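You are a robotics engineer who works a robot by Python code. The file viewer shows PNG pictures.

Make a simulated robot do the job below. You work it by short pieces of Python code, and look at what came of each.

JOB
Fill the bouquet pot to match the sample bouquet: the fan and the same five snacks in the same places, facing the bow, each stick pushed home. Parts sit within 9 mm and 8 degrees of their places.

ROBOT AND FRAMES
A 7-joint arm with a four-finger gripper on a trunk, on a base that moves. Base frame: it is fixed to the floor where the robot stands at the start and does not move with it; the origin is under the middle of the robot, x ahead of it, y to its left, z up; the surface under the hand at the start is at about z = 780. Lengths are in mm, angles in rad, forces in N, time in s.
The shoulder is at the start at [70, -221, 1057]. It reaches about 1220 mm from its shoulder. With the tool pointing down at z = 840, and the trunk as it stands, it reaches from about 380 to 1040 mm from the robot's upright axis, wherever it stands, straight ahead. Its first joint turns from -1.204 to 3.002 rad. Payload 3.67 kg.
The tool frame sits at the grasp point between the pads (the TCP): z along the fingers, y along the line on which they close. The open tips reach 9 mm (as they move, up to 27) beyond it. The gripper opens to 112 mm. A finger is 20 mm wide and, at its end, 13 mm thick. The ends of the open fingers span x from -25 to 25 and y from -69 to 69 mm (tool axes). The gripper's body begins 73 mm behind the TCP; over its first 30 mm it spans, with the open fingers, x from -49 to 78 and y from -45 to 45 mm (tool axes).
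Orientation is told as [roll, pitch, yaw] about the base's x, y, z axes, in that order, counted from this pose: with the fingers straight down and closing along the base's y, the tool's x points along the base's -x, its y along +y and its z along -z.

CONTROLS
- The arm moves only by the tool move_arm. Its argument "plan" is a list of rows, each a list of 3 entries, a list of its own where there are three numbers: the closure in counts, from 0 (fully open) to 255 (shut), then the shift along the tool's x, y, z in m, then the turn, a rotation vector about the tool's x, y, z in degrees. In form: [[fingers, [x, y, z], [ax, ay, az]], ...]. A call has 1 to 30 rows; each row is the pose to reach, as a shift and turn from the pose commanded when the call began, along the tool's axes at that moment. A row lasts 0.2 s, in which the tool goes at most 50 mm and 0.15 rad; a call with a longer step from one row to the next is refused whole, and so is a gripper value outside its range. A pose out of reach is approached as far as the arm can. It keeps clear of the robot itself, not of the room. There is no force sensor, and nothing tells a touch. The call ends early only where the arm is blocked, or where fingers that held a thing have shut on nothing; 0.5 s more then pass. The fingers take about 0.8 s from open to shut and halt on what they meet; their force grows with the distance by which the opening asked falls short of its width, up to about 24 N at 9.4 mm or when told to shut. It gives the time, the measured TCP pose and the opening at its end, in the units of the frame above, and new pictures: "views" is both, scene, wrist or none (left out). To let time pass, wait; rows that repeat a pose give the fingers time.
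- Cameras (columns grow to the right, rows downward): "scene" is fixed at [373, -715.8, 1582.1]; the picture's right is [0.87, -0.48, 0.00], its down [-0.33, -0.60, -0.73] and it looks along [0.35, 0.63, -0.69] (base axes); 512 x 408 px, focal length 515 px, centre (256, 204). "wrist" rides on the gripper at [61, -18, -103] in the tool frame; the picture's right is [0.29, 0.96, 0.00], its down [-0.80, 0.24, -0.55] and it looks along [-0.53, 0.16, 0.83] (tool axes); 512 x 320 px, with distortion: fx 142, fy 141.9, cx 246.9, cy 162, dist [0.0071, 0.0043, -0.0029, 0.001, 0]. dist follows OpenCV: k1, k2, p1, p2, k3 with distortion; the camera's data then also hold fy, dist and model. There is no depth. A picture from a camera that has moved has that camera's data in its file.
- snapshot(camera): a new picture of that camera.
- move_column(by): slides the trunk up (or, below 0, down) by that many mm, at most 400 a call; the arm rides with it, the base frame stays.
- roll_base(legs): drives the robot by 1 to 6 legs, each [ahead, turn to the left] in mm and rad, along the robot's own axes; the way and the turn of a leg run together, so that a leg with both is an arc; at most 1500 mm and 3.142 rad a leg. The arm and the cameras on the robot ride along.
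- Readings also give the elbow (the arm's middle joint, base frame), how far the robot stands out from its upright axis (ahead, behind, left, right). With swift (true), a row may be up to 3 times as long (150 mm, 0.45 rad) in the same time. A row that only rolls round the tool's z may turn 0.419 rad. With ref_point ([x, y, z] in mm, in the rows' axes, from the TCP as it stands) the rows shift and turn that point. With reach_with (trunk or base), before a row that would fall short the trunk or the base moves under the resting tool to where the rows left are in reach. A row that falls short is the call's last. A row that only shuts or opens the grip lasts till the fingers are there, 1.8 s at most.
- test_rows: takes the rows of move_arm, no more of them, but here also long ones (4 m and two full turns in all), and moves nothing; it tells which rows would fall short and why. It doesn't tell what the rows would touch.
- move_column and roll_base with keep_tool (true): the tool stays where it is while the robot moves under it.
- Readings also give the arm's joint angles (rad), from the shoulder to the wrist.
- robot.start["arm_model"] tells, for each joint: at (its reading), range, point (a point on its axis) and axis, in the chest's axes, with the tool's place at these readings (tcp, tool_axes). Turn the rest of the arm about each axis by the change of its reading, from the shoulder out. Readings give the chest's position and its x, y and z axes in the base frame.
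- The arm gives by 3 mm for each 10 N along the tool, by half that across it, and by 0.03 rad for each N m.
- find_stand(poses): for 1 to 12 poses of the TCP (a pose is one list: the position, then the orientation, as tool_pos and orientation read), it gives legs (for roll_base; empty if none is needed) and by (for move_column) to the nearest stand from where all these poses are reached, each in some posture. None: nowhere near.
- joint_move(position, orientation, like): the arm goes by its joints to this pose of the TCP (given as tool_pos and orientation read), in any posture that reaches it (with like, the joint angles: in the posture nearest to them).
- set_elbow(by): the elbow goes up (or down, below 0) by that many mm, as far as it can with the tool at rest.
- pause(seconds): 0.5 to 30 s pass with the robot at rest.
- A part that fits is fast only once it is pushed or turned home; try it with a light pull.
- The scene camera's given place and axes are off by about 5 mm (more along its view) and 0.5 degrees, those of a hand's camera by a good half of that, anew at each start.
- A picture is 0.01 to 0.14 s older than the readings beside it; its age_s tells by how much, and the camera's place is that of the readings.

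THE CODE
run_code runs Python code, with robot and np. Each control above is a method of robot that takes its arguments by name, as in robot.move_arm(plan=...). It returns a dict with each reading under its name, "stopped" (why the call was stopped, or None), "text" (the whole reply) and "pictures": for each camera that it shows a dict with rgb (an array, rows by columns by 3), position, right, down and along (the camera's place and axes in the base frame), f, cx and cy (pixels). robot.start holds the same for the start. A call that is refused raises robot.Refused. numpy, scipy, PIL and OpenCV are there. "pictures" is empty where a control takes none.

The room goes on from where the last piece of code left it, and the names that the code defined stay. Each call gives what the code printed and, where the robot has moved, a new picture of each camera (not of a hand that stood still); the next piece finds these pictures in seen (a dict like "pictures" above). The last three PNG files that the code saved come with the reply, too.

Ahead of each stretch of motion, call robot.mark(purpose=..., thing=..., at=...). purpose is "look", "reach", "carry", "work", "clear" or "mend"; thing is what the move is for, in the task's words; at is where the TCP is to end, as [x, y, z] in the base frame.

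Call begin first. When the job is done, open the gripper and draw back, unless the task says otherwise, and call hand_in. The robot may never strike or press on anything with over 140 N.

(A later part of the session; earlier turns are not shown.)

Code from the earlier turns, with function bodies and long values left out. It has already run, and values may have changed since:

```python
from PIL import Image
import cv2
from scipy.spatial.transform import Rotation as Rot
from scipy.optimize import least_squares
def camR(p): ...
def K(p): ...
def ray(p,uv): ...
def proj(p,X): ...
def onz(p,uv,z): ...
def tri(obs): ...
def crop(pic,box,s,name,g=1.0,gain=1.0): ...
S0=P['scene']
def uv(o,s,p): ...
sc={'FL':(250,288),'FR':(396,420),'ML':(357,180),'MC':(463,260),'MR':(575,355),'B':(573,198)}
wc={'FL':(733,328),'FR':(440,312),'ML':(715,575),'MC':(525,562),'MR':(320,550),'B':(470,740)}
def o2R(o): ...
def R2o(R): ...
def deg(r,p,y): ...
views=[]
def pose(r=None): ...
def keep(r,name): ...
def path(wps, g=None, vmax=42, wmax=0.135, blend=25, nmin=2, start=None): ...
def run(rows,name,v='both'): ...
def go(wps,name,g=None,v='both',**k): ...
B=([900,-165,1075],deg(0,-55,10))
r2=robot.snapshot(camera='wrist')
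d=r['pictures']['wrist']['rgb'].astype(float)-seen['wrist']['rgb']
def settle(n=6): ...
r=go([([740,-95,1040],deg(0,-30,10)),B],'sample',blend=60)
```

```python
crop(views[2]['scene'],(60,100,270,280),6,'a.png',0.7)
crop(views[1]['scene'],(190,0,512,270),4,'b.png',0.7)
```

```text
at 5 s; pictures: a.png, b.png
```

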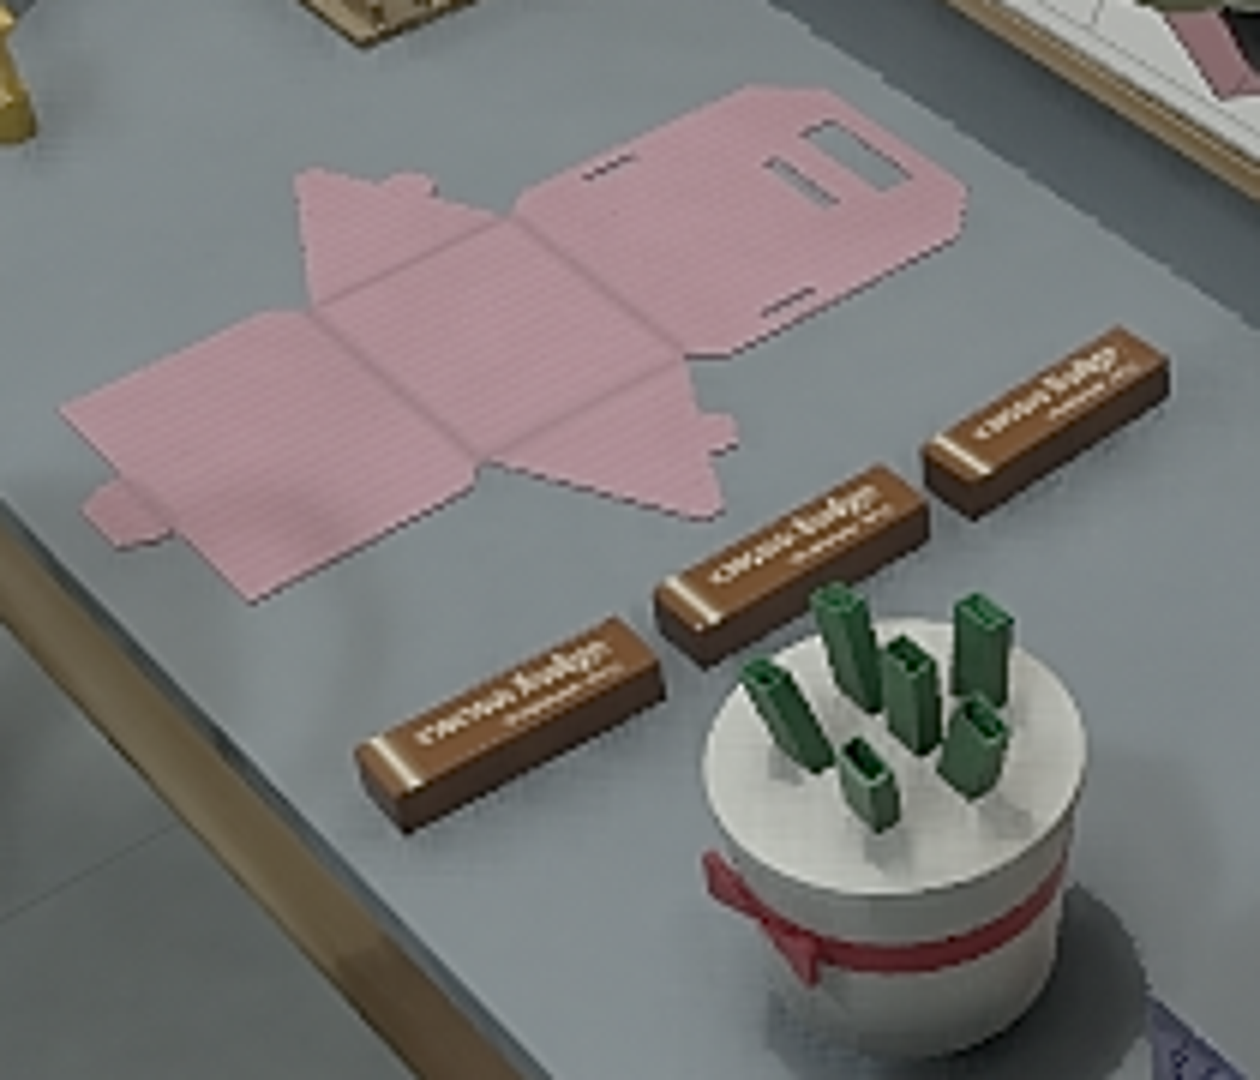

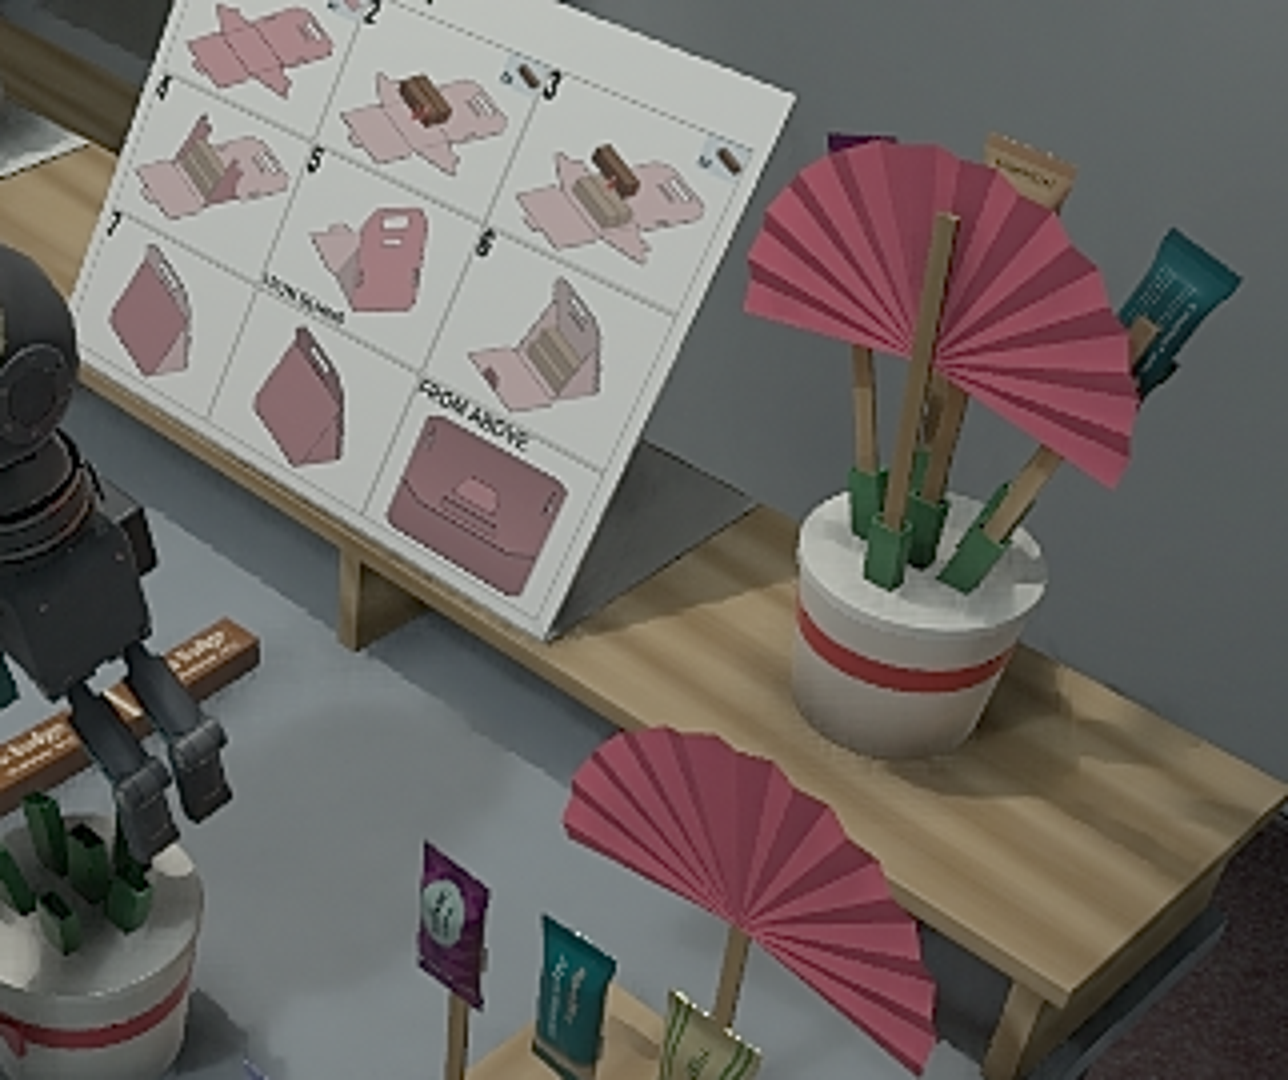

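```python
C={'Sa':('S',(60,100),6),'Sb':('S',(190,0),4),'Sc':('S',(230,170),5),'Sd':('S',(160,180),9),'W0':(0,(160,20),4),'W0a':(0,(165,45),6),'W0b':(0,(270,50),14),'W1':(1,(0,0),3),'W1a':(1,(150,20),5),'W2':(2,(130,0),4)}
pts={
'p1':dict(Sa=(251,602),W0=(964,149),W1=(1408,195)),'p2':dict(Sa=(58,410),W0=(1176,155)),
'pa':dict(Sa=(482,460),W0=(888,312),W1=(1193,396)),'pb':dict(Sa=(312,310),W0=(1044,319),W1=(1360,436)),
'pc':dict(Sa=(683,353),W0=(820,426),W1=(1072,495)),'pd':dict(Sa=(510,217),W0=(962,432),W1=(1210,524)),
'b1':dict(Sa=(357,752),W0=(848,102),W1=(1286,70)),'b2':dict(Sa=(402,797),W0=(808,100),W1=(1224,44)),
'b3':dict(Sa=(617,617),W0=(764,279),W1=(1054,333)),'b4':dict(Sa=(662,658),W0=(729,274),W1=(1010,319)),
'b5':dict(Sa=(655,590),W0=(755,303),W1=(1034,360)),'b6':dict(Sa=(699,632),W0=(722,302),W1=(994,347)),'b7':dict(Sa=(923,447),W0=(692,445)),
'bdBR':dict(Sb=(546,640),W0=(469,620),W2=(905,199)),'bdTR':dict(Sb=(795,95),W2=(609,796)),'bdTL':dict(W0=(1065,1018),W2=(1243,944)),
'g1':dict(Sb=(420,371),W2=(1060,541)),'g2':dict(Sb=(260,285),W2=(1315,605)),'g3':dict(Sb=(314,142),W2=(1165,750),W0=(815,836)),
'g4':dict(Sb=(363,511),W2=(1230,329)),'g5':dict(Sb=(604,470),W2=(795,467),W0=(486,717)),
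'shBR':dict(Sb=(1290,793),W2=(193,272)),'shFR':dict(Sb=(1068,990),W0=(131,597)),
'leg1':dict(Sb=(357,651),W2=(1300,67),W1=(795,573)),'leg2':dict(Sb=(339,641),W2=(1336,73),W1=(808,575)),
'sf1':dict(Sb=(744,309),W2=(595,693)),'sf2':dict(Sb=(1116,488),W2=(208,611)),
'tray':dict(Sa=(365,45),W0=(1015,570),W1=(1200,632)),
'rFL':dict(Sc=(77,727),W0a=(503,100)),'rFR':dict(Sc=(440,1070),W0a=(140,72)),'rBR':dict(Sc=(908,632),W0a=(205,562)),
'fanL':dict(Sc=(507,190),W0a=(490,620)),'fanR':dict(Sc=(950,493),W0a=(108,597)),'fanC':dict(Sc=(728,310),W0a=(303,618),W1=(230,537)),
}
w1={'FL':(648,317),'FR':(355,233),'ML':(625,525),'MC':(460,487),'MR':(282,437),'B':(432,605)}
for k in sc: pts['s'+k]=dict(Sd=sc[k],W0b=wc[k],W1a=w1[k])
cal={'S':np.zeros(6),'W':np.zeros(6),'V':{}}
def cam(v,cal_=None,scene_view=None):
    c=cal_ or cal
    if v=='S':
        p=dict(views[scene_view]['scene'] if scene_view is not None else S0); d=c['S']
    else:
        p=dict(views[v]['wrist']); d=c['W']+c['V'].get(v,0)
    Rc=Rot.from_matrix(camR(p)).as_matrix()
    p['position']=p['position']+Rc.T@d[:3]
    Rn=Rot.from_rotvec(np.radians(d[3:])).as_matrix().T@Rc
    p['right'],p['down'],p['along']=Rn
    return p
def proj(p,X):
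    X=np.atleast_2d(np.array(X,float)); Xc=(X-p['position'])@camR(p).T
    x=Xc[:,0]/Xc[:,2];y=Xc[:,1]/Xc[:,2]
    if 'dist' in p:
        k1,k2,p1,p2,k3=p['dist'];r2=x*x+y*y;f=1+k1*r2+k2*r2*r2
        x,y=x*f+2*p1*x*y+p2*(r2+2*x*x),y*f+p1*(r2+2*y*y)+2*p2*x*y
    return np.stack([p['f']*x+p['cx'],p.get('fy',p['f'])*y+p['cy']],1)
def obs_of(k): return [(C[c][0],uv(C[c][1],C[c][2],q)) for c,q in pts[k].items()]
def BA(verbose=True):
    names=list(pts); vs=sorted({v for k in names for v,_ in obs_of(k) if v!='S'})
    X0=np.array([tri([(cam(v),u) for v,u in obs_of(k)])[0] for k in names])
    O={v:([],[]) for v in vs+['S']}
    for i,k in enumerate(names):
        for v,u in obs_of(k): O[v][0].append(i);O[v][1].append(u)
    n=12+6*len(vs)
    def un(x): return {'S':x[:6],'W':x[6:12],'V':{v:x[12+6*i:18+6*i] for i,v in enumerate(vs)}},x[n:].reshape(-1,3)
    def f(x):
        c,X=un(x)
        r=[((proj(cam(v,c),X[O[v][0]])-np.array(O[v][1]))/0.35).ravel() for v in O]
        r.append(c['S']/[4,4,7,.4,.4,.4]);r.append(c['W']/[2.5,2.5,3.5,.3,.3,.3])
        for v in vs: r.append(c['V'][v]/[.3,.3,.3,.06,.06,.06])
        zp=X[[names.index(k) for k in('p1','p2','pa','pb','pc','pd')],2]; r.append((zp-zp.mean())/0.3)
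        return np.concatenate(r)
    s=least_squares(f,np.r_[cal['S'],cal['W'],np.zeros(6*len(vs)),X0.ravel()],loss='soft_l1',f_scale=1.5,x_scale='jac')
    c,X=un(s.x); cal.update(c)
    sd=np.sqrt(np.diag(np.linalg.inv(s.jac.T@s.jac)))
    print('S',c['S'],sd[:6]);print('W',c['W'],sd[6:12]);print(c['V'])
    if verbose:
        for i,k in enumerate(names): print(k,X[i].round(1),[round(float(np.linalg.norm(proj(cam(v),X[i])[0]-u)),2) for v,u in obs_of(k)])
    return dict(zip(names,X))
XP=BA()
```

```text
S [-1.869  0.34  -4.275 -0.386  0.448  0.1  ] [2.721 2.725 2.965 0.15  0.14  0.15 ]
W [ 0.085 -3.83  -5.045  0.375 -0.186  0.041] [2.205 1.804 1.616 0.157 0.127 0.121]
{0: array([ 0.183,  0.015, -0.082,  0.004, -0.01 , -0.028]), 1: array([-0.155, -0.022,  0.068, -0.005,  0.059, -0.024]), 2: array([-0.022, -0.032, -0.014,  0.012, -0.054,  0.063])}
p1 [484.2 190.  780.2] [0.43, 0.17, 0.13]
p2 [449.4 338.1 780.3] [0.1, 0.09]
pa [587.6 226.1 780.3] [0.24, 0.19, 0.22]
pb [558.5 352.4 780.3] [0.43, 0.69, 0.15]
pc [685.  246.7 780.3] [0.96, 0.87, 0.17]
pd [654.7 373.7 780.3] [0.21, 0.41, 0.15]
b1 [489.9  76.9 799.1] [0.19, 0.31, 0.18]
b2 [495.8  47.6 800.9] [0.6, 0.3, 0.24]
b3 [596.   95.6 798.9] [0.28, 0.04, 0.16]
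b4 [600.9  65.  802.1] [0.03, 0.09, 0.05]
b5 [612.2  98.  802.4] [0.42, 0.31, 0.37]
b6 [618.4  74.8 797.5] [0.43, 0.41, 0.68]
b7 [730.8 117.3 809.2] [0.26, 0.38]
bdBR [939.8 -25.4 870.4] [0.35, 0.65, 0.06]
bdTR [1085.3   11.4 1134.7] [0.11, 0.13]
bdTL [ 963.7  395.8 1134.3] [2.48, 0.44]
g1 [950.6 127.1 955.3] [0.23, 0.12]
g2 [918.8 257.2 954.2] [0.14, 0.08]
g3 [ 958.1  264.6 1033.1] [0.24, 0.05, 0.39]
g4 [908.4 116.  879.3] [0.17, 0.08]
g5 [980.8  -6.5 956.3] [0.47, 0.09, 0.8]
shBR [1205.5 -308.1  866.3] [0.13, 0.14]
shFR [1008.5 -350.4  865.2] [0.02, 0.04]
leg1 [906.1 112.7 777.7] [0.23, 0.09, 0.08]
leg2 [902.4 127.1 776.6] [0.06, 0.13, 0.22]
sf1 [1004.1  -65.5 1076.5] [0.53, 0.46]
sf2 [1071.3 -236.5 1078.1] [10.81, 1.73]
tray [761.5 563.  778.1] [38.9, 0.6, 1.09]
rFL [ 618.4 -241.8  786.3] [0.32, 0.5]
rFR [ 659.4 -416.8  786.3] [0.19, 0.35]
rBR [ 913.4 -358.   785.9] [0.02, 0.05]
fanL [ 839.8 -180.4  903.2] [0.17, 0.31]
fanR [ 881.1 -376.7  908.9] [0.2, 0.46]
fanC [ 864.3 -277.8  914.9] [0.23, 0.73, 0.19]
sFL [593.8 -66.8 912.2] [0.2, 0.15, 0.13]
sFR [ 605.  -115.1  911.7] [0.29, 0.37, 0.05]
sML [627.4 -48.5 912.9] [0.32, 0.1, 0.12]
sMC [635.3 -82.4 914.1] [0.03, 0.2, 0.06]
sMR [ 643.5 -117.2  912.1] [0.39, 0.44, 0.16]
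sB [664.5 -76.  913.7] [0.39, 0.44, 0.32]
at 5 s; pictures: none, as the robot has not moved
```

```python
del pts['tray']['Sa']; del pts['sf2']; del pts['bdTL']
XP=BA(False)
print(XP['fanC'],XP['fanL'],XP['fanR'])
RV=deg(0,0,103.2)
rows=path([([863,-278,1070],RV)],g=lambda s:160*min(1,s*1.3))
print(robot.test_rows(plan=rows)['text'])
robot.mark(purpose="reach",thing="fan",at=[863,-278,985])
r=run(rows,'fanpre'); settle(4); print(r['text'])
crop(views[-1]['wrist'],(0,0,512,320),3,'a.png',0.8)
```

```text
S [ 2.733  0.062 -0.368 -0.275  0.216  0.07 ] [2.65  2.635 2.778 0.145 0.133 0.144]
W [ 0.198 -1.675 -3.777  0.351 -0.029  0.09 ] [2.197 1.576 1.558 0.153 0.122 0.116]
{0: array([ 0.073, -0.028, -0.101,  0.014, -0.017, -0.005]), 1: array([-0.089,  0.013,  0.105, -0.018,  0.037, -0.013]), 2: array([ 0.018, -0.007, -0.026,  0.015, -0.019,  0.022])}
[ 865.878 -275.423  915.33 ] [ 841.03  -178.594  904.283] [ 882.352 -374.316  909.895]
every row is in reach
fanpre 3 rows 15 t 8.1 [865.3, -276.4, 1067.9] [  0.057   0.115 102.961] open 41.4 stopped None q [2.403, 0.424, 0.511, 1.335, -0.667, -1.3, -1.44]
time_s: 8.1
tool_pos: [865.3, -276.4, 1067.9]
orientation: [0.001, 0.002, 1.797]
opening: 41.4
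joint angles: [2.403, 0.424, 0.511, 1.335, -0.667, -1.3, -1.44]
elbow: [418.9, -420.2, 1388.7]
joints allow a turn about the tool's z of: [4.887, -1.745]
trunk travel left (down, up): [-505.0, 335.0]
robot x, y, heading: [-0.5, -2.6, 0.001]
stands out: [922.0, 280.0, 300.0, 513.0]
chest position: [-0.7, -1.6, 1057.6]
chest axes: [[1.0, 0.0, 0.0], [0.0, 1.0, 0.0004], [0.0, -0.0004, 1.0]]
at 8 s; pictures: scene, wrist, a.png
```

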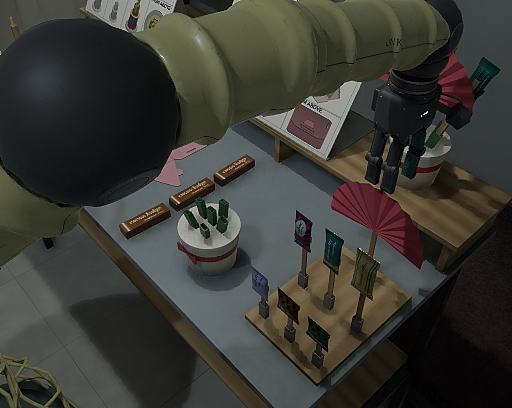

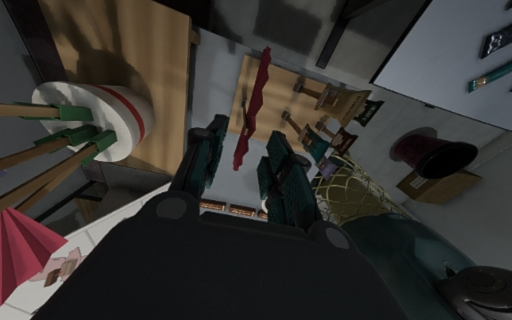

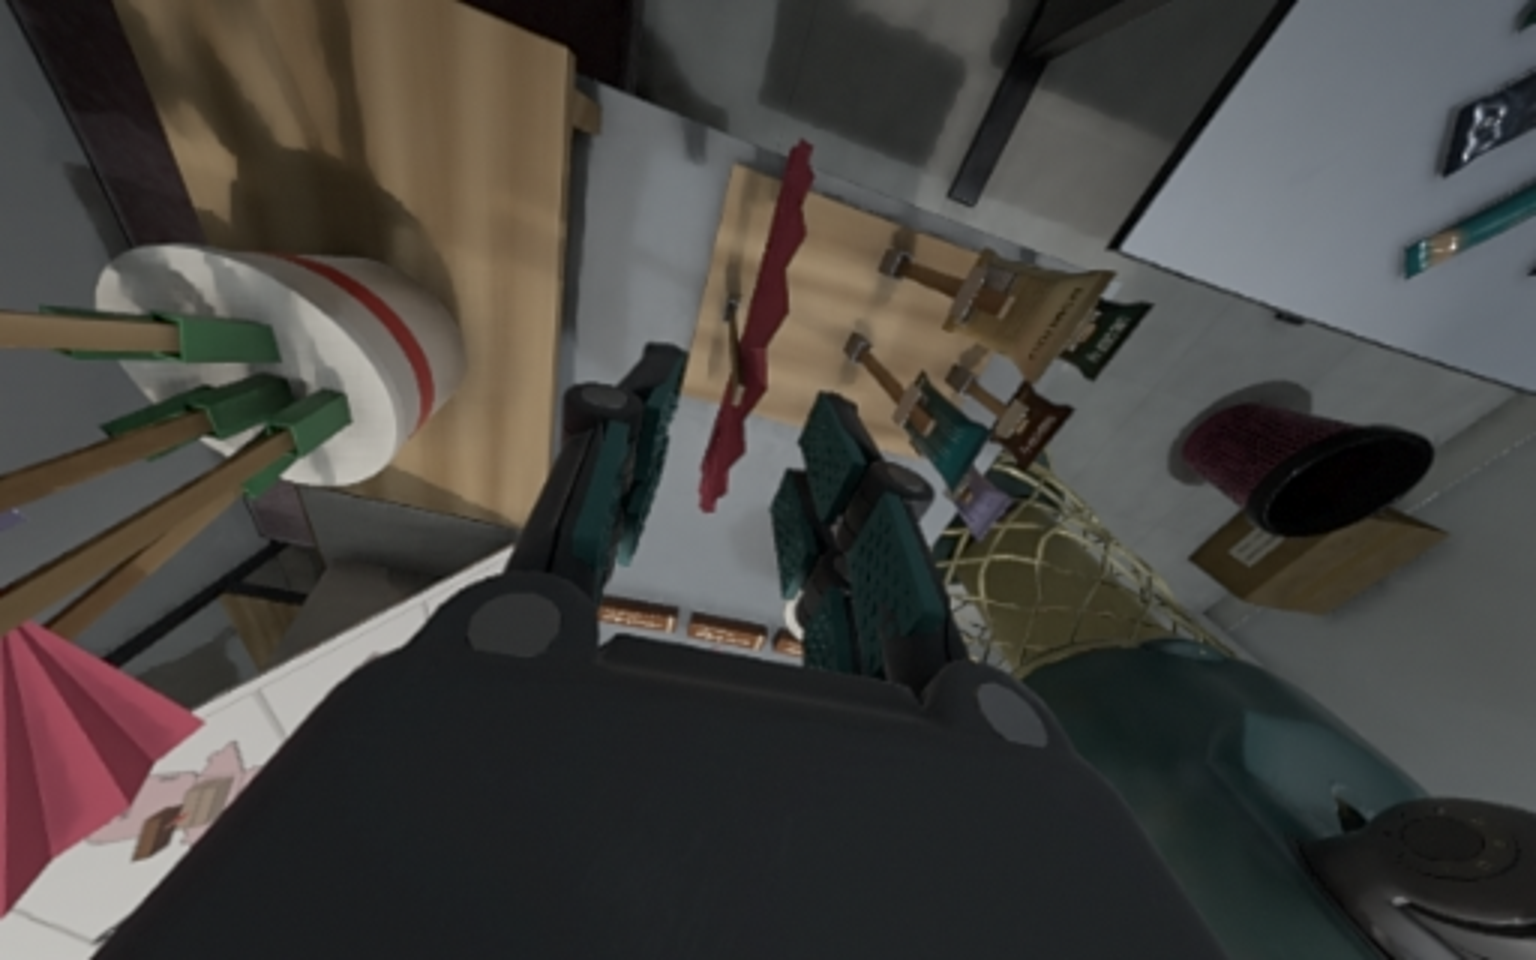

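```python
crop(views[3]['wrist'],(215,40,355,180),8,'a.png',0.65)
crop(views[3]['wrist'],(0,0,300,260),5,'b.png',0.7)
crop(views[2]['scene'],(240,170,430,390),6,'c.png',0.65)
```

```text
at 8 s; pictures: a.png, b.png, c.png
```

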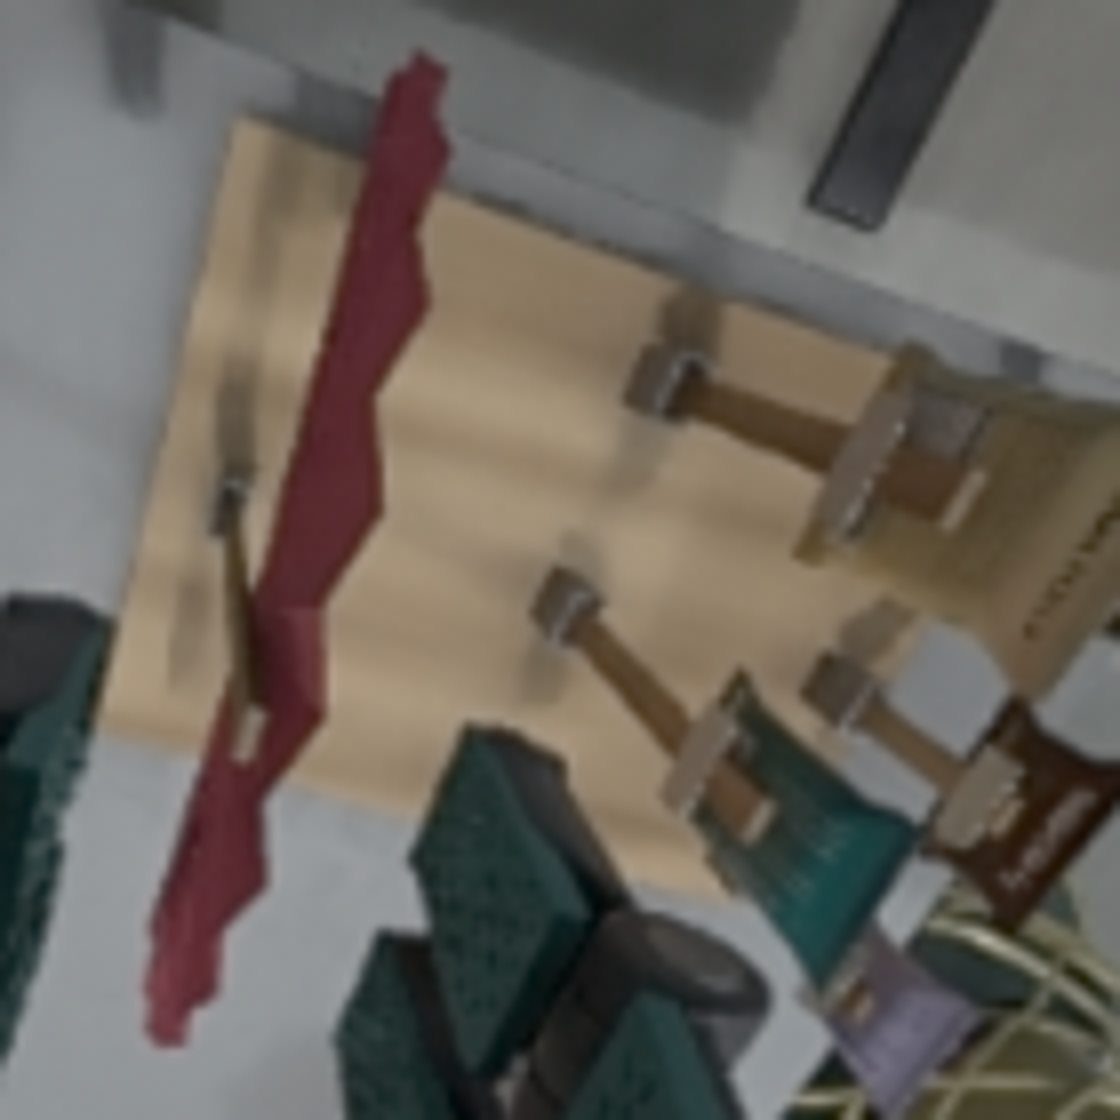

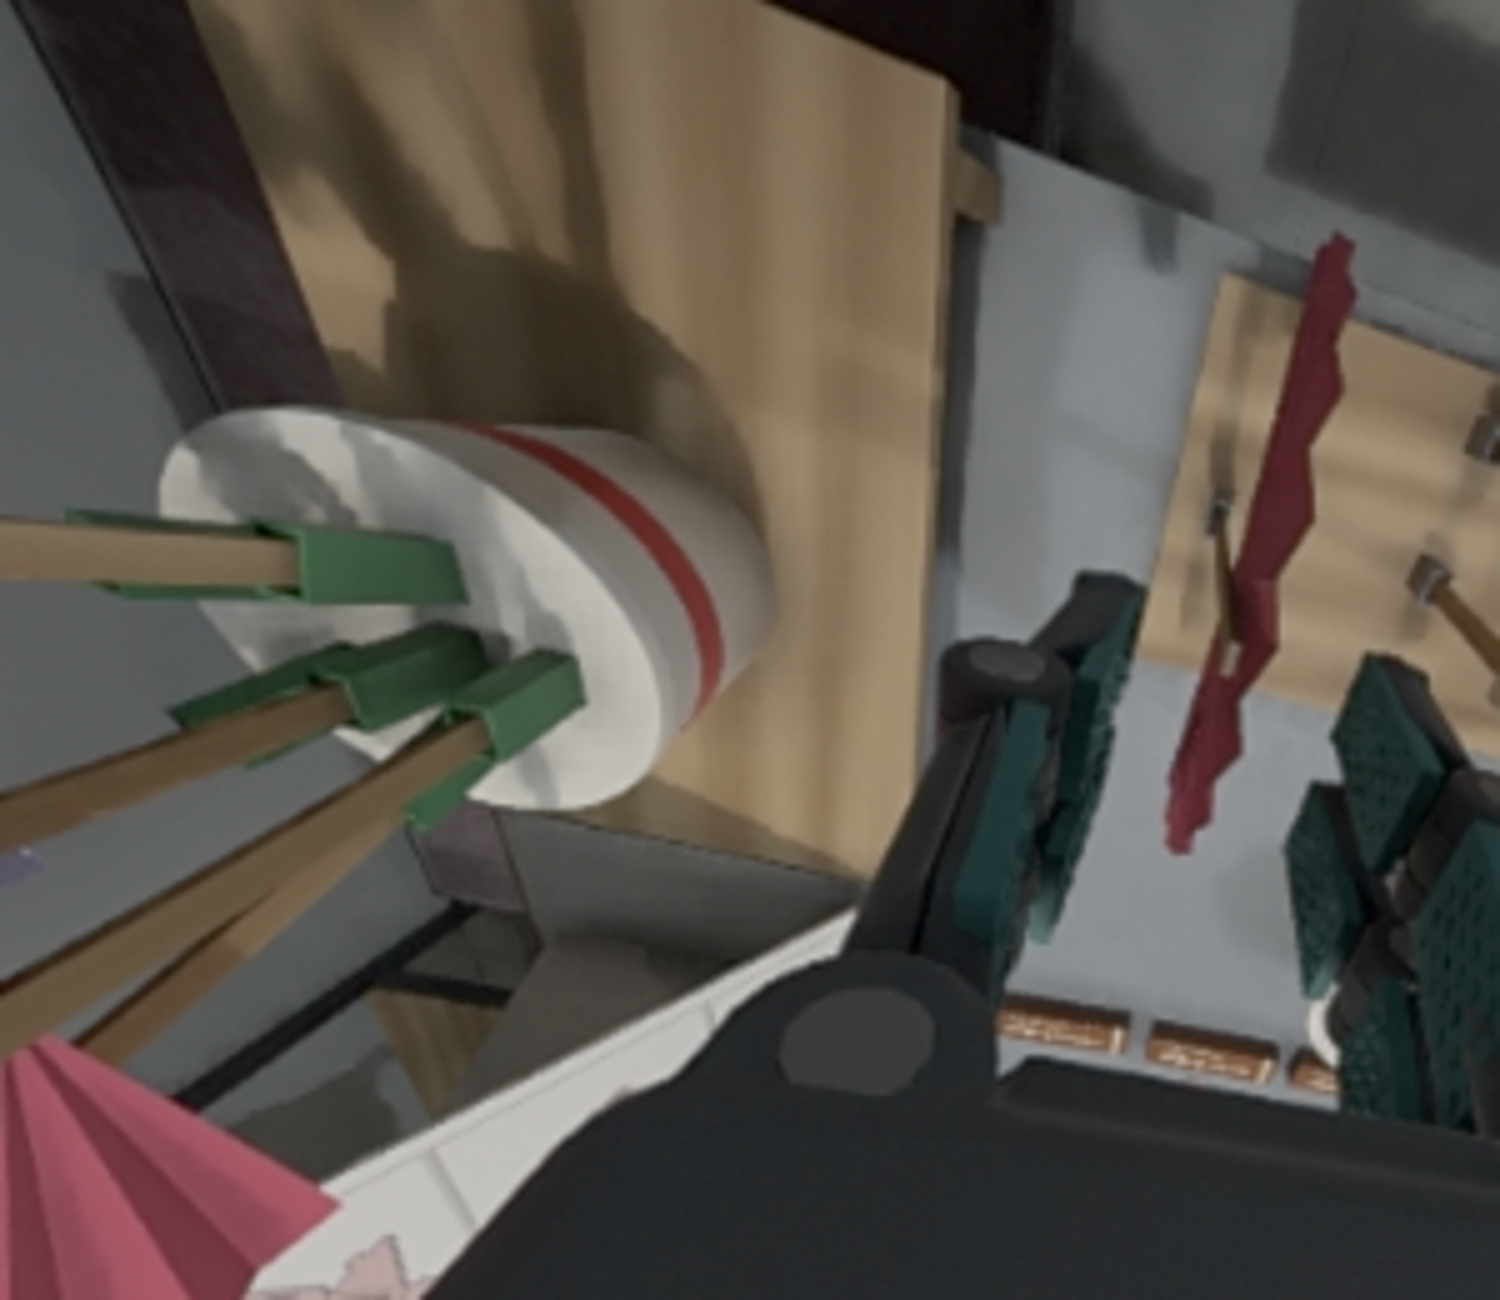

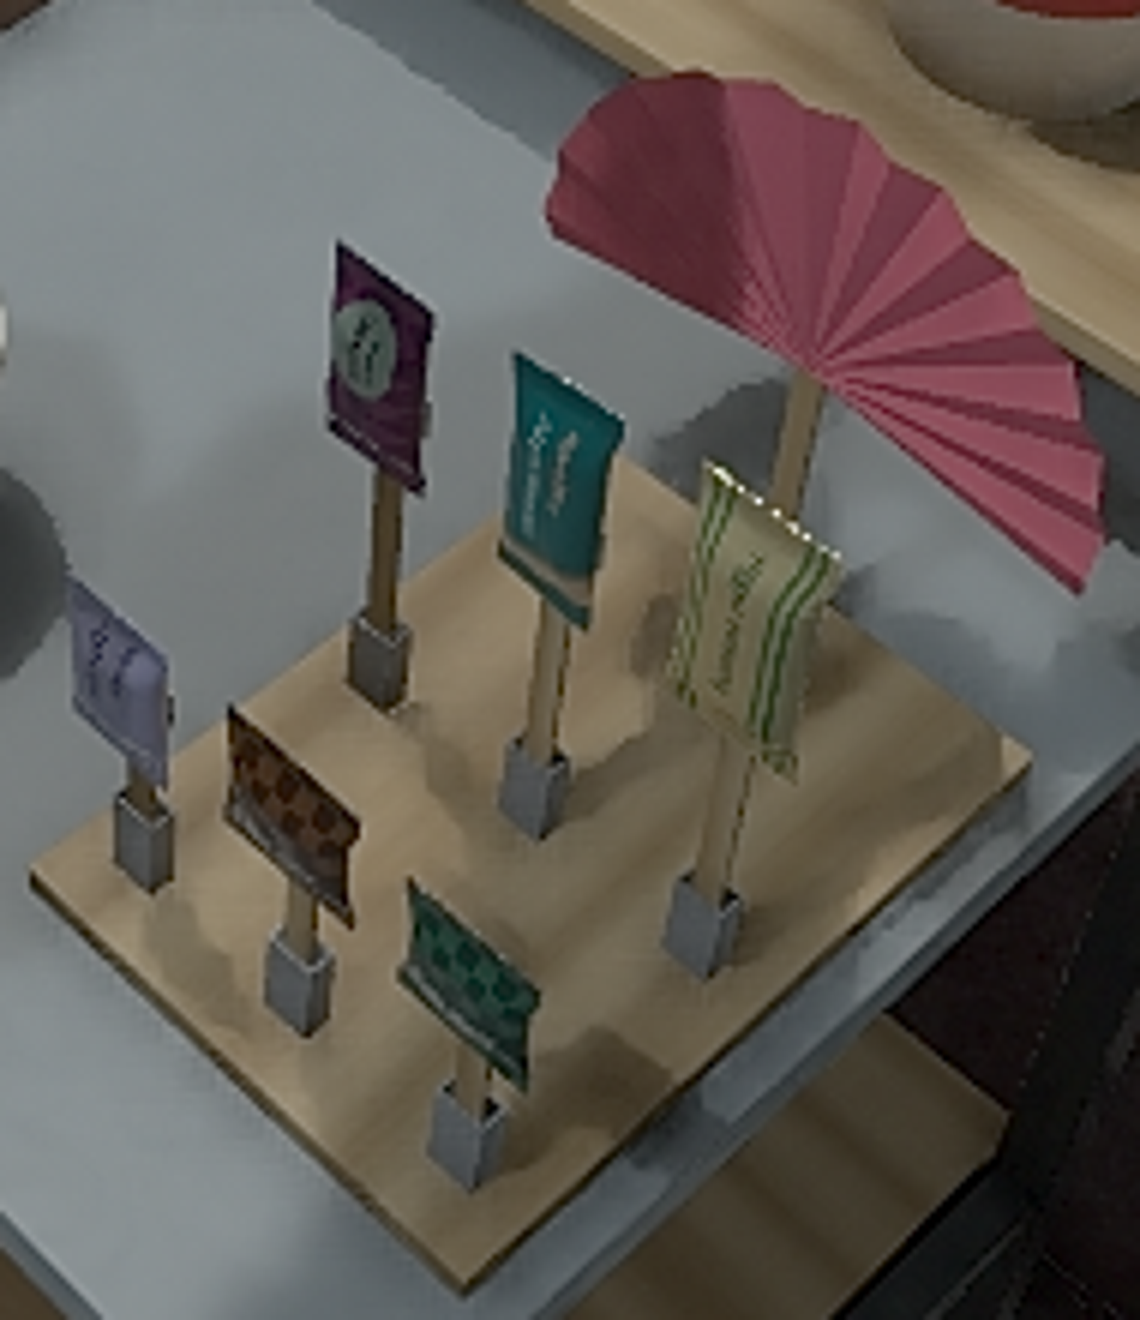

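```python
C.update({'W3a':(3,(215,40),8),'W3b':(3,(0,0),5),'Se':('S',(240,170),6),'W2a':(2,(170,90),7)})
pts['rBR']=dict(Se=(1033,757),W0a=(205,562),W3a=(238,113)); pts['shFR']['W3b']=(946,77)
pts.update({'hK':dict(Se=(709,895),W3a=(683,387),W1=(108,237)),'hT':dict(Se=(539,760),W3a=(578,618),W1=(263,277)),'hP':dict(Se=(381,630),W1=(401,310)),
'hB':dict(Se=(302,955),W3a=(855,705)),'hL':dict(Se=(146,805),W1=(305,48)),
'tTR':dict(W3a=(922,824),Se=(626,418),W0a=(203,430)),'tTL':dict(W3a=(820,990),Se=(514,350),W0a=(288,433)),'tBR':dict(W3a=(741,669),Se=(587,630)),
'kBR':dict(W3a=(903,343),Se=(793,783)),'kBL':dict(W3a=(795,555),Se=(668,690)),'brBR':dict(W3a=(1012,700),Se=(353,927)),'brBL':dict(W3a=(920,850),Se=(226,818)),
'sf2':dict(W3b=(343,1205),Sb=(1116,488)),
'ss1':dict(W3b=(452,543),Sb=(968,592),W2a=(364,83)),'ss2':dict(W3b=(468,601),Sb=(937,578),W2a=(422,98)),
'ss3':dict(W3b=(577,657),Sb=(890,590),W2a=(455,65)),'ss4':dict(W3b=(585,703),Sb=(863,577),W2a=(516,82))})
XP=BA()
```

```text
S [ 0.715  3.751  2.897 -0.047  0.248  0.146] [1.803 2.275 2.098 0.108 0.101 0.088]
W [ 0.549 -1.971 -4.348  0.322  0.08   0.208] [0.767 1.216 0.723 0.104 0.097 0.094]
{0: array([ 0.011, -0.177, -0.055,  0.053, -0.077, -0.038]), 1: array([-0.038,  0.048,  0.263, -0.044,  0.036,  0.014]), 2: array([ 0.028, -0.011, -0.023,  0.019, -0.057,  0.075]), 3: array([ 0.007,  0.105, -0.189, -0.015,  0.143, -0.03 ])}
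p1 [485.5 192.2 783.3] [0.32, 0.08, 0.12]
p2 [450.6 340.7 783.3] [0.09, 0.07]
pa [588.6 228.3 783.3] [0.21, 0.17, 0.24]
pb [559.5 355.5 783.3] [0.52, 0.59, 0.06]
pc [685.8 249.1 783.3] [1.07, 0.92, 0.17]
pd [655.6 376.8 783.3] [0.16, 0.3, 0.08]
b1 [491.4  79.1 801.7] [0.34, 0.28, 0.18]
b2 [497.2  50.  803.2] [0.76, 0.31, 0.21]
b3 [597.1  98.5 800.8] [0.29, 0.05, 0.18]
b4 [602.   67.7 804. ] [0.05, 0.05, 0.03]
b5 [613.3 100.9 804.1] [0.45, 0.31, 0.39]
b6 [619.5  77.5 799.5] [0.41, 0.44, 0.69]
b7 [731.8 121.1 810.3] [0.17, 0.23]
bdBR [937.7 -24.4 874.1] [0.15, 0.39, 0.09]
bdTR [1081.7   11.2 1136. ] [0.01, 0.01]
g1 [947.9 126.6 958.8] [0.22, 0.12]
g2 [916.  255.9 958.2] [0.03, 0.01]
g3 [ 955.1  262.5 1036.8] [0.26, 0.22, 0.33]
g4 [906.2 116.2 883.1] [0.19, 0.1]
g5 [977.2  -7.  960.2] [0.37, 0.09, 0.4]
shBR [1201.8 -303.6  868.3] [0.45, 0.53]
shFR [1005.7 -348.4  868.8] [1.04, 0.46, 0.46]
leg1 [903.9 113.7 781.9] [0.27, 0.05, 0.11]
leg2 [900.2 127.8 781. ] [0.21, 0.21, 0.23]
sf1 [1000.6  -65.6 1078.4] [0.42, 0.37]
tray [764.2 563.  785.9] [0.09, 0.07]
rFL [ 619.4 -238.7  788.5] [0.29, 0.45]
rFR [ 660.  -412.6  788.6] [0.14, 0.24]
rBR [ 912.7 -354.6  789.1] [0.28, 0.14, 0.35]
fanL [ 839.  -178.2  905. ] [0.3, 0.65]
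fanR [ 879.3 -373.5  910.6] [0.27, 0.87]
fanC [ 864.  -274.4  915.2] [0.11, 0.3, 0.15]
sFL [595.1 -64.6 913.4] [0.13, 0.19, 0.1]
sFR [ 606.3 -112.9  912.7] [0.34, 0.35, 0.05]
sML [628.6 -46.3 914.1] [0.45, 0.1, 0.16]
sMC [636.4 -80.2 915.3] [0.11, 0.11, 0.07]
sMR [ 644.5 -114.9  913.2] [0.31, 0.44, 0.14]
sB [665.6 -73.9 914.9] [0.55, 0.38, 0.33]
hK [ 775.  -361.8  823.4] [0.2, 0.31, 0.07]
hT [ 760.4 -298.5  823.2] [0.36, 0.3, 0.23]
hP [ 745.4 -234.5  823.1] [0.04, 0.03]
hB [ 663.7 -319.5  819.6] [0.02, 0.03]
hL [ 648.1 -256.7  824.8] [0.37, 0.2]
tTR [ 752.5 -317.2  994.6] [0.24, 0.34, 0.91]
tTL [ 742.2 -283.4  994.7] [0.22, 0.26, 0.99]
tBR [ 752.7 -316.7  908.6] [0.01, 0.01]
kBR [ 770.8 -383.9  907. ] [0.04, 0.05]
kBL [ 760.3 -342.8  907.2] [0.45, 0.37]
brBR [ 660.8 -344.7  869.9] [0.42, 0.26]
brBL [ 648.4 -299.6  872.1] [0.28, 0.18]
sf2 [ 885.5 -369.2 1188.1] [0.04, 6.15]
ss1 [1061.4 -186.5  968.6] [0.32, 0.47, 0.43]
ss2 [1058.  -170.2  968.2] [0.03, 0.21, 0.15]
ss3 [1029.9 -167.6  969.2] [0.05, 0.09, 0.04]
ss4 [1027.1 -151.8  968.7] [0.3, 0.47, 0.14]
at 8 s; pictures: none, as the robot has not moved
```

```python
from scipy.ndimage import map_coordinates, gaussian_filter
from PIL import ImageDraw
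del pts['sf2']; pts['sf1']['W3b']=(343,1205); del pts['tTR']['W0a'],pts['tTL']['W0a']
XP=BA(False)
def Rz(a): return Rot.from_euler('z',a,degrees=True).as_matrix()
def Ry(a): return Rot.from_euler('y',a,degrees=True).as_matrix()
def Rx(a): return Rot.from_euler('x',a,degrees=True).as_matrix()
M=dict(px=631,py=-81.5,pz=883,pyaw=13.2,pr=56,qx=1058,qy=-153,qz=968.5,qyaw=193.2,
 Bu=35,Bh=32,Ba=8,Cu=5,Ch=32,Ca=0,Mu=5,Mv=35,Mh=30.5,Ma=0,Mb=18,Fu=-32,Fv=25,Fh=30,Fa=-15,Fb=14,Ft=0,w=17,t=10.5,sw=12,st=3.5,
 rx=760.4,ry=-298.5,rz=789,ryaw=13.2,rdu=100,rdv=65,rfu=108,hh=34,hw=17,ht=11,ru0=-124,ru1=135,rv0=-89,rv1=90)
def sock(M,k,which='p'):
    Rp=Rz(M[which+'yaw']); c=np.array([M[which+'x'],M[which+'y'],M[which+'z']])
    s=1 if k[-1]=='L' else -1
    if k=='B': m=[M['Bu'],0,M['Bh']];R=Ry(M['Ba'])
    elif k=='MC': m=[M['Cu'],0,M['Ch']];R=Ry(M['Ca'])
    elif k[0]=='M': m=[M['Mu'],s*M['Mv'],M['Mh']];R=Ry(M['Ma'])@Rx(-s*M['Mb'])
    else: m=[M['Fu'],s*M['Fv'],M['Fh']];R=Ry(M['Fa'])@Rx(-s*M['Fb'])@Rz(s*M['Ft'])
    return c+Rp@np.array(m),Rp@R
SK=['B','MC','ML','MR','FL','FR']
HK={'purple':(0,1),'teal':(0,0),'tan':(0,-1),'lav':(-1,1),'brown':(-1,0),'green':(-1,-1),'fan':(1,0)}
def holder(M,k):
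    i,j=HK[k];R=Rz(M['ryaw'])
    return np.array([M['rx'],M['ry'],M['rz']+M['hh']])+R@np.array([M['rfu'] if i>0 else i*M['rdu'],j*M['rdv'],0]),R
def boxedges(m,R,t,w,z0,z1,n,rim=True,rimz=0):
    # returns points, tangents, and the two face normals of each edge sample
    P_=[];T=[];N1=[];N2=[]
    for a in(-1,1):
        for b in(-1,1):
            for z in np.linspace(z0,z1,n): P_.append([a*t/2,b*w/2,z]);T.append([0,0,1]);N1.append([a,0,0]);N2.append([0,b,0])
        if rim:
            for s in(-.3,-.1,.1,.3): P_.append([a*t/2,s*w,rimz]);T.append([0,1,0]);N1.append([a,0,0]);N2.append([0,0,rim])
            for s in(-.2,.2): P_.append([s*t,a*w/2,rimz]);T.append([1,0,0]);N1.append([0,a,0]);N2.append([0,0,rim])
    return m+np.array(P_)@R.T,np.array(T)@R.T,np.array(N1)@R.T,np.array(N2,float)@R.T
def model(M):
    E=[];boxes=[];tag=[]
    def add(e,t): E.append(e);tag.extend([t]*len(e[0]))
    for wh in 'pq':
        for k in SK:
            m,R=sock(M,k,wh); add(boxedges(m,R,M['t'],M['w'],-26,-3,8),wh+k); boxes.append((m-R[:,2]*18,R,[M['t']/2,M['w']/2,18],wh+k))
            if wh=='q':
                L=35 if k[0]=='F' else 75
                add(boxedges(m,R,M['st'],M['sw'],6,L,12,False),'st'+k); boxes.append((m+R[:,2]*60,R,[M['st']/2,M['sw']/2,60],'st'+k))
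                if k=='B': boxes.append((m+R[:,2]*135-R[:,0]*4,R,[3,100,57],'qfan'))
        a=np.linspace(0,2*np.pi,60,endpoint=False);cs=np.c_[np.cos(a),np.sin(a),0*a]
        add((np.array([M[wh+'x'],M[wh+'y'],M[wh+'z']])+M['pr']*cs,np.c_[-np.sin(a),np.cos(a),0*a],cs+[0,0,-.08],0*cs+[0,0,1]),wh+'rim')
    for k in HK:
        m,R=holder(M,k); add(boxedges(m,R,M['ht'],M['hw'],-M['hh']+4,-4,7,-1,-M['hh']),'h'+k); boxes.append((m-R[:,2]*17,R,[M['ht']/2,M['hw']/2,17],'h'+k))
        boxes.append((m+R[:,2]*45,R,[2,6,45],'x'))
        z0,z1,hw={0:(82,175,23),-1:(35,100,24),1:(80,195,100)}[HK[k][0]]
        boxes.append((m+R@np.array([-5,0,(z0+z1)/2]),R,[8,hw,(z1-z0)/2],'x'))
    R=Rz(M['ryaw']);c=np.array([M['rx'],M['ry'],M['rz']]);s=np.linspace(.05,.95,20);o=np.ones(20);Z=np.outer(o,[0,0,1])
    for u,sg in((M['ru0'],-1),(M['ru1'],1)): add((c+np.c_[u*o,M['rv0']+s*(M['rv1']-M['rv0']),0*o]@R.T,np.outer(o,R[:,1]),np.outer(o,sg*R[:,0]),Z),'rack')
    for v,sg in((M['rv0'],-1),(M['rv1'],1)): add((c+np.c_[M['ru0']+s*(M['ru1']-M['ru0']),v*o,0*o]@R.T,np.outer(o,R[:,0]),np.outer(o,sg*R[:,1]),Z),'rack')
    return [np.concatenate([e[i] for e in E]) for i in range(4)],boxes,np.array(tag)
def occl(o,X,tag,boxes,pad=1.0,behind=False):
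    hid=np.zeros(len(X),bool)
    for c,R,h,t in boxes:
        a=(o-c)@R;d=(X-o)@R;h=np.array(h)+pad
        with np.errstate(divide='ignore',invalid='ignore'): t1=(-h-a)/d;t2=(h-a)/d
        lo=np.minimum(t1,t2).max(1);hi=np.maximum(t1,t2).min(1)
        hid|=(lo<hi)&(hi>0)&((lo<1)|behind)&(tag!=t)
    return hid
def findedge(p,X,T,rng=1.6,thr=5):
    u=proj(p,X);t=proj(p,X+0.2*T)-u;ln=np.linalg.norm(t,axis=1);t/=ln[:,None];n=np.c_[-t[:,1],t[:,0]]
    s=np.arange(-rng-.5,rng+.51,0.1);img=gaussian_filter(np.asarray(p['rgb'],float),(.45,.45,0))
    prof=0
    for a in(-.6,0,.6):
        q=u[:,None]+s[None,:,None]*n[:,None]+a*t[:,None]-0.5
        prof=prof+np.stack([map_coordinates(img[...,c],[q[...,1],q[...,0]],order=3,mode='nearest') for c in range(3)],-1)/3
    g=np.linalg.norm(prof[:,10:]-prof[:,:-10],axis=2);ss=s[5:-5];i=g.argmax(1)
    ok=(i>0)&(i<len(ss)-1)&(g.max(1)>thr)&(u[:,0]>3)&(u[:,0]<509)&(u[:,1]>3)&(u[:,1]<img.shape[0]-3)
    return u+ss[i][:,None]*n,n,ok,g.max(1)
gm={'open':[(0,320),(110,215),(88,122),(185,102),(186,165),(172,188),(200,208),(296,220),(286,175),(312,145),(378,190),(352,235),(420,320)],
    3:[(0,320),(110,215),(165,185),(185,125),(215,110),(232,115),(205,208),(262,212),(254,165),(272,128),(315,160),(322,215),(352,235),(420,320)]}
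def inpoly(poly,u): return np.array([cv2.pointPolygonTest(np.array(poly,np.float32),(float(a),float(b)),False)>0 for a,b in u])
def measure(v,p,M,rng=1.6,only=None,poly=None):
    (X,T,N1,N2),boxes,tag=model(M);o=p['position'];d=o-X;d/=np.linalg.norm(d,axis=1)[:,None]
    vis=((d*N1).sum(1)*(d*N2).sum(1)<0)&(-d@p['along']>.3)&~occl(o,X,tag,boxes,1.5,False)
    small=np.array([t[0] in 'pqs' and 'rim' not in t for t in tag]); vis&=~(small&occl(o,X,tag,boxes,1.5,True))
    if only: vis&=np.array([only(t) for t in tag])
    i=np.where(vis)[0]
    if poly is not None: i=i[~inpoly(poly,proj(p,X[i]))]
    q,n,ok,g=findedge(p,X[i],T[i],rng)
    return i[ok],q[ok],n[ok]
def overlay(p,box,s,name,X=None,q=None,g=0.7,segs=None):
    a=np.clip(255*(np.asarray(p['rgb'])/255.)**g,0,255).astype(np.uint8)
    im=Image.fromarray(a).crop(box);im=im.resize((im.width*s,im.height*s),Image.BICUBIC);D=ImageDraw.Draw(im)
    if X is not None:
        for u in (proj(p,X)-box[:2])*s: D.ellipse([u[0]-1.5,u[1]-1.5,u[0]+1.5,u[1]+1.5],fill='yellow')
    if q is not None:
        for u in (q-box[:2])*s: D.ellipse([u[0]-1,u[1]-1,u[0]+1,u[1]+1],fill='red')
    for sg,col in segs or []: D.line([tuple(u) for u in (proj(p,sg)-box[:2])*s],fill=col,width=1)
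    im.save(name)
def joint(rng):
    names=list(pts);vs=[0,1,2,3];mk=list(M)
    X0=np.array([tri([(cam(v),u) for v,u in obs_of(k)])[0] for k in names])
    O={v:([],[]) for v in vs+['S']}
    for i,k in enumerate(names):
        for v,u in obs_of(k): O[v][0].append(i);O[v][1].append(u)
    EM={v:measure(v,cam(v,None,2),M,rng,poly=None if v=='S' else gm.get(v,gm['open'])) for v in O}
    n=12+6*len(vs);n2=n+len(mk);cache={}
    def un(x): return {'S':x[:6],'W':x[6:12],'V':{v:x[12+6*i:18+6*i] for i,v in enumerate(vs)}},dict(zip(mk,x[n:n2])),x[n2:].reshape(-1,3)
    m0=np.array([M[k] for k in mk],float)
    def f(x):
        c,m,X=un(x);key=x[n:n2].tobytes()
        if key not in cache: cache[key]=model(m)[0][0]
        XE=cache[key];r=[]
        for v in O:
            p=cam(v,c); r.append(((proj(p,X[O[v][0]])-np.array(O[v][1]))/0.35).ravel())
            i,q,nn=EM[v]; r.append(((proj(p,XE[i])-q)*nn).sum(1)/0.35)
        r.append(c['S']/[4,4,7,.4,.4,.4]);r.append(c['W']/[2.5,2.5,3.5,.3,.3,.3]);r.append((x[n:n2]-m0)/5)
        for v in vs: r.append(c['V'][v]/[.3,.3,.3,.06,.06,.06])
        zp=X[[names.index(k) for k in('p1','p2','pa','pb','pc','pd')],2]; r.append((zp-zp.mean())/0.3)
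        return np.concatenate(r)
    s=least_squares(f,np.r_[cal['S'],cal['W'],np.concatenate([cal['V'][v] for v in vs]),m0,X0.ravel()],loss='soft_l1',f_scale=1.0,x_scale='jac',max_nfev=15)
    c,m,X=un(s.x);cal.update(c);M.update(m)
    sd=np.sqrt(np.diag(np.linalg.inv(s.jac.T@s.jac)))
    print('S',c['S'],sd[:6]);print('W',c['W'],sd[6:12]);print(c['V'])
    print(' '.join(f'{k}={m[k]:.1f}({sd[n+i]:.1f})' for i,k in enumerate(mk)))
    return EM
EM=joint(2.5);EM=joint(1.5)
XE=model(M)[0][0]
overlay(cam(1),(185,15,310,150),8,'a.png',XE[EM[1][0]],EM[1][1])
overlay(cam('S',None,2),(170,190,420,390),5,'b.png',XE[EM['S'][0]],EM['S'][1])
overlay(cam(3),(0,60,160,220),7,'c.png',XE[EM[3][0]],EM[3][1])
```

```text
S [ 1.949 -1.233  1.332 -0.308  0.174  0.12 ] [1.792 2.126 2.141 0.106 0.1   0.084]
W [ 1.393 -1.386 -4.129  0.401  0.021  0.101] [0.715 1.174 0.657 0.097 0.09  0.088]
{0: array([ 0.057, -0.079, -0.114,  0.03 , -0.049, -0.008]), 1: array([-0.082,  0.023,  0.253, -0.023,  0.058, -0.009]), 2: array([ 0.026,  0.003, -0.057,  0.017, -0.028,  0.045]), 3: array([ 0.017,  0.034, -0.078, -0.01 ,  0.022, -0.019])}
S [ 2.189 -1.281  3.471 -0.302  0.183  0.105] [1.733 1.889 1.853 0.094 0.098 0.083]
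W [ 1.371 -1.502 -4.549  0.38  -0.028  0.092] [0.674 0.99  0.814 0.077 0.09  0.096]
{0: array([ 0.105, -0.252, -0.253,  0.005, -0.063, -0.019]), 1: array([-0.187,  0.146,  0.036, -0.091, -0.011, -0.059]), 2: array([-0.101, -0.475, -0.166,  0.083, -0.053,  0.112]), 3: array([0.371, 0.115, 0.049, 0.001, 0.037, 0.014])}
px=630.4(0.7) py=-81.4(0.7) pz=879.6(1.3) pyaw=13.1(0.1) pr=57.9(0.3) qx=1061.3(0.9) qy=-152.8(0.6) qz=969.4(1.4) qyaw=192.7(0.2) Bu=36.9(0.3) Bh=34.3(0.5) Ba=8.3(0.5) Cu=6.1(0.3) Ch=35.5(0.7) Ca=-0.6(0.7) Mu=6.6(0.3) Mv=35.4(0.1) Mh=33.7(0.5) Ma=-0.3(0.5) Mb=16.5(0.2) Fu=-30.2(0.3) Fv=24.7(0.1) Fh=32.9(0.5) Fa=-12.7(0.4) Fb=12.8(0.3) Ft=2.6(0.6) w=16.5(0.1) t=10.1(0.1) sw=9.3(0.3) st=6.8(1.0) rx=761.4(0.5) ry=-297.2(0.7) rz=791.8(1.4) ryaw=13.0(0.1) rdu=100.0(0.2) rdv=65.0(0.2) rfu=109.9(0.7) hh=34.0(4.9) hw=16.7(0.2) ht=9.9(0.2) ru0=-124.4(0.5) ru1=134.2(0.4) rv0=-89.4(0.3) rv1=89.4(0.3)
S [ 2.585 -1.495  4.014 -0.308  0.175  0.065] [1.613 1.796 2.054 0.087 0.089 0.073]
W [ 2.443 -1.253 -4.821  0.369 -0.15   0.023] [0.599 0.924 0.658 0.076 0.083 0.084]
{0: array([ 0.135, -0.004, -0.379, -0.012, -0.044, -0.015]), 1: array([-0.617,  0.125,  0.272, -0.106,  0.007, -0.087]), 2: array([ 0.08 , -0.181,  0.026,  0.055, -0.004,  0.069]), 3: array([ 0.087,  0.048, -0.023,  0.04 ,  0.017,  0.017])}
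px=629.6(0.7) py=-81.2(0.7) pz=877.5(1.2) pyaw=13.1(0.1) pr=59.4(0.2) qx=1065.0(0.8) qy=-151.1(0.5) qz=968.3(1.2) qyaw=192.5(0.2) Bu=38.2(0.2) Bh=36.1(0.4) Ba=7.8(0.5) Cu=7.4(0.3) Ch=37.4(0.7) Ca=-1.2(0.9) Mu=7.9(0.2) Mv=35.7(0.1) Mh=35.4(0.4) Ma=-0.2(0.5) Mb=16.6(0.2) Fu=-28.9(0.2) Fv=24.9(0.1) Fh=34.9(0.4) Fa=-12.2(0.3) Fb=13.3(0.3) Ft=3.1(0.5) w=16.7(0.1) t=9.7(0.1) sw=9.9(0.3) st=2.1(1.1) rx=761.8(0.5) ry=-297.2(0.6) rz=792.3(1.4) ryaw=13.0(0.1) rdu=100.1(0.3) rdv=65.1(0.2) rfu=109.6(0.4) hh=33.9(5.0) hw=16.7(0.2) ht=10.0(0.1) ru0=-125.5(0.5) ru1=134.1(0.4) rv0=-89.5(0.3) rv1=89.4(0.4)
at 8 s; pictures: a.png, b.png, c.png
```

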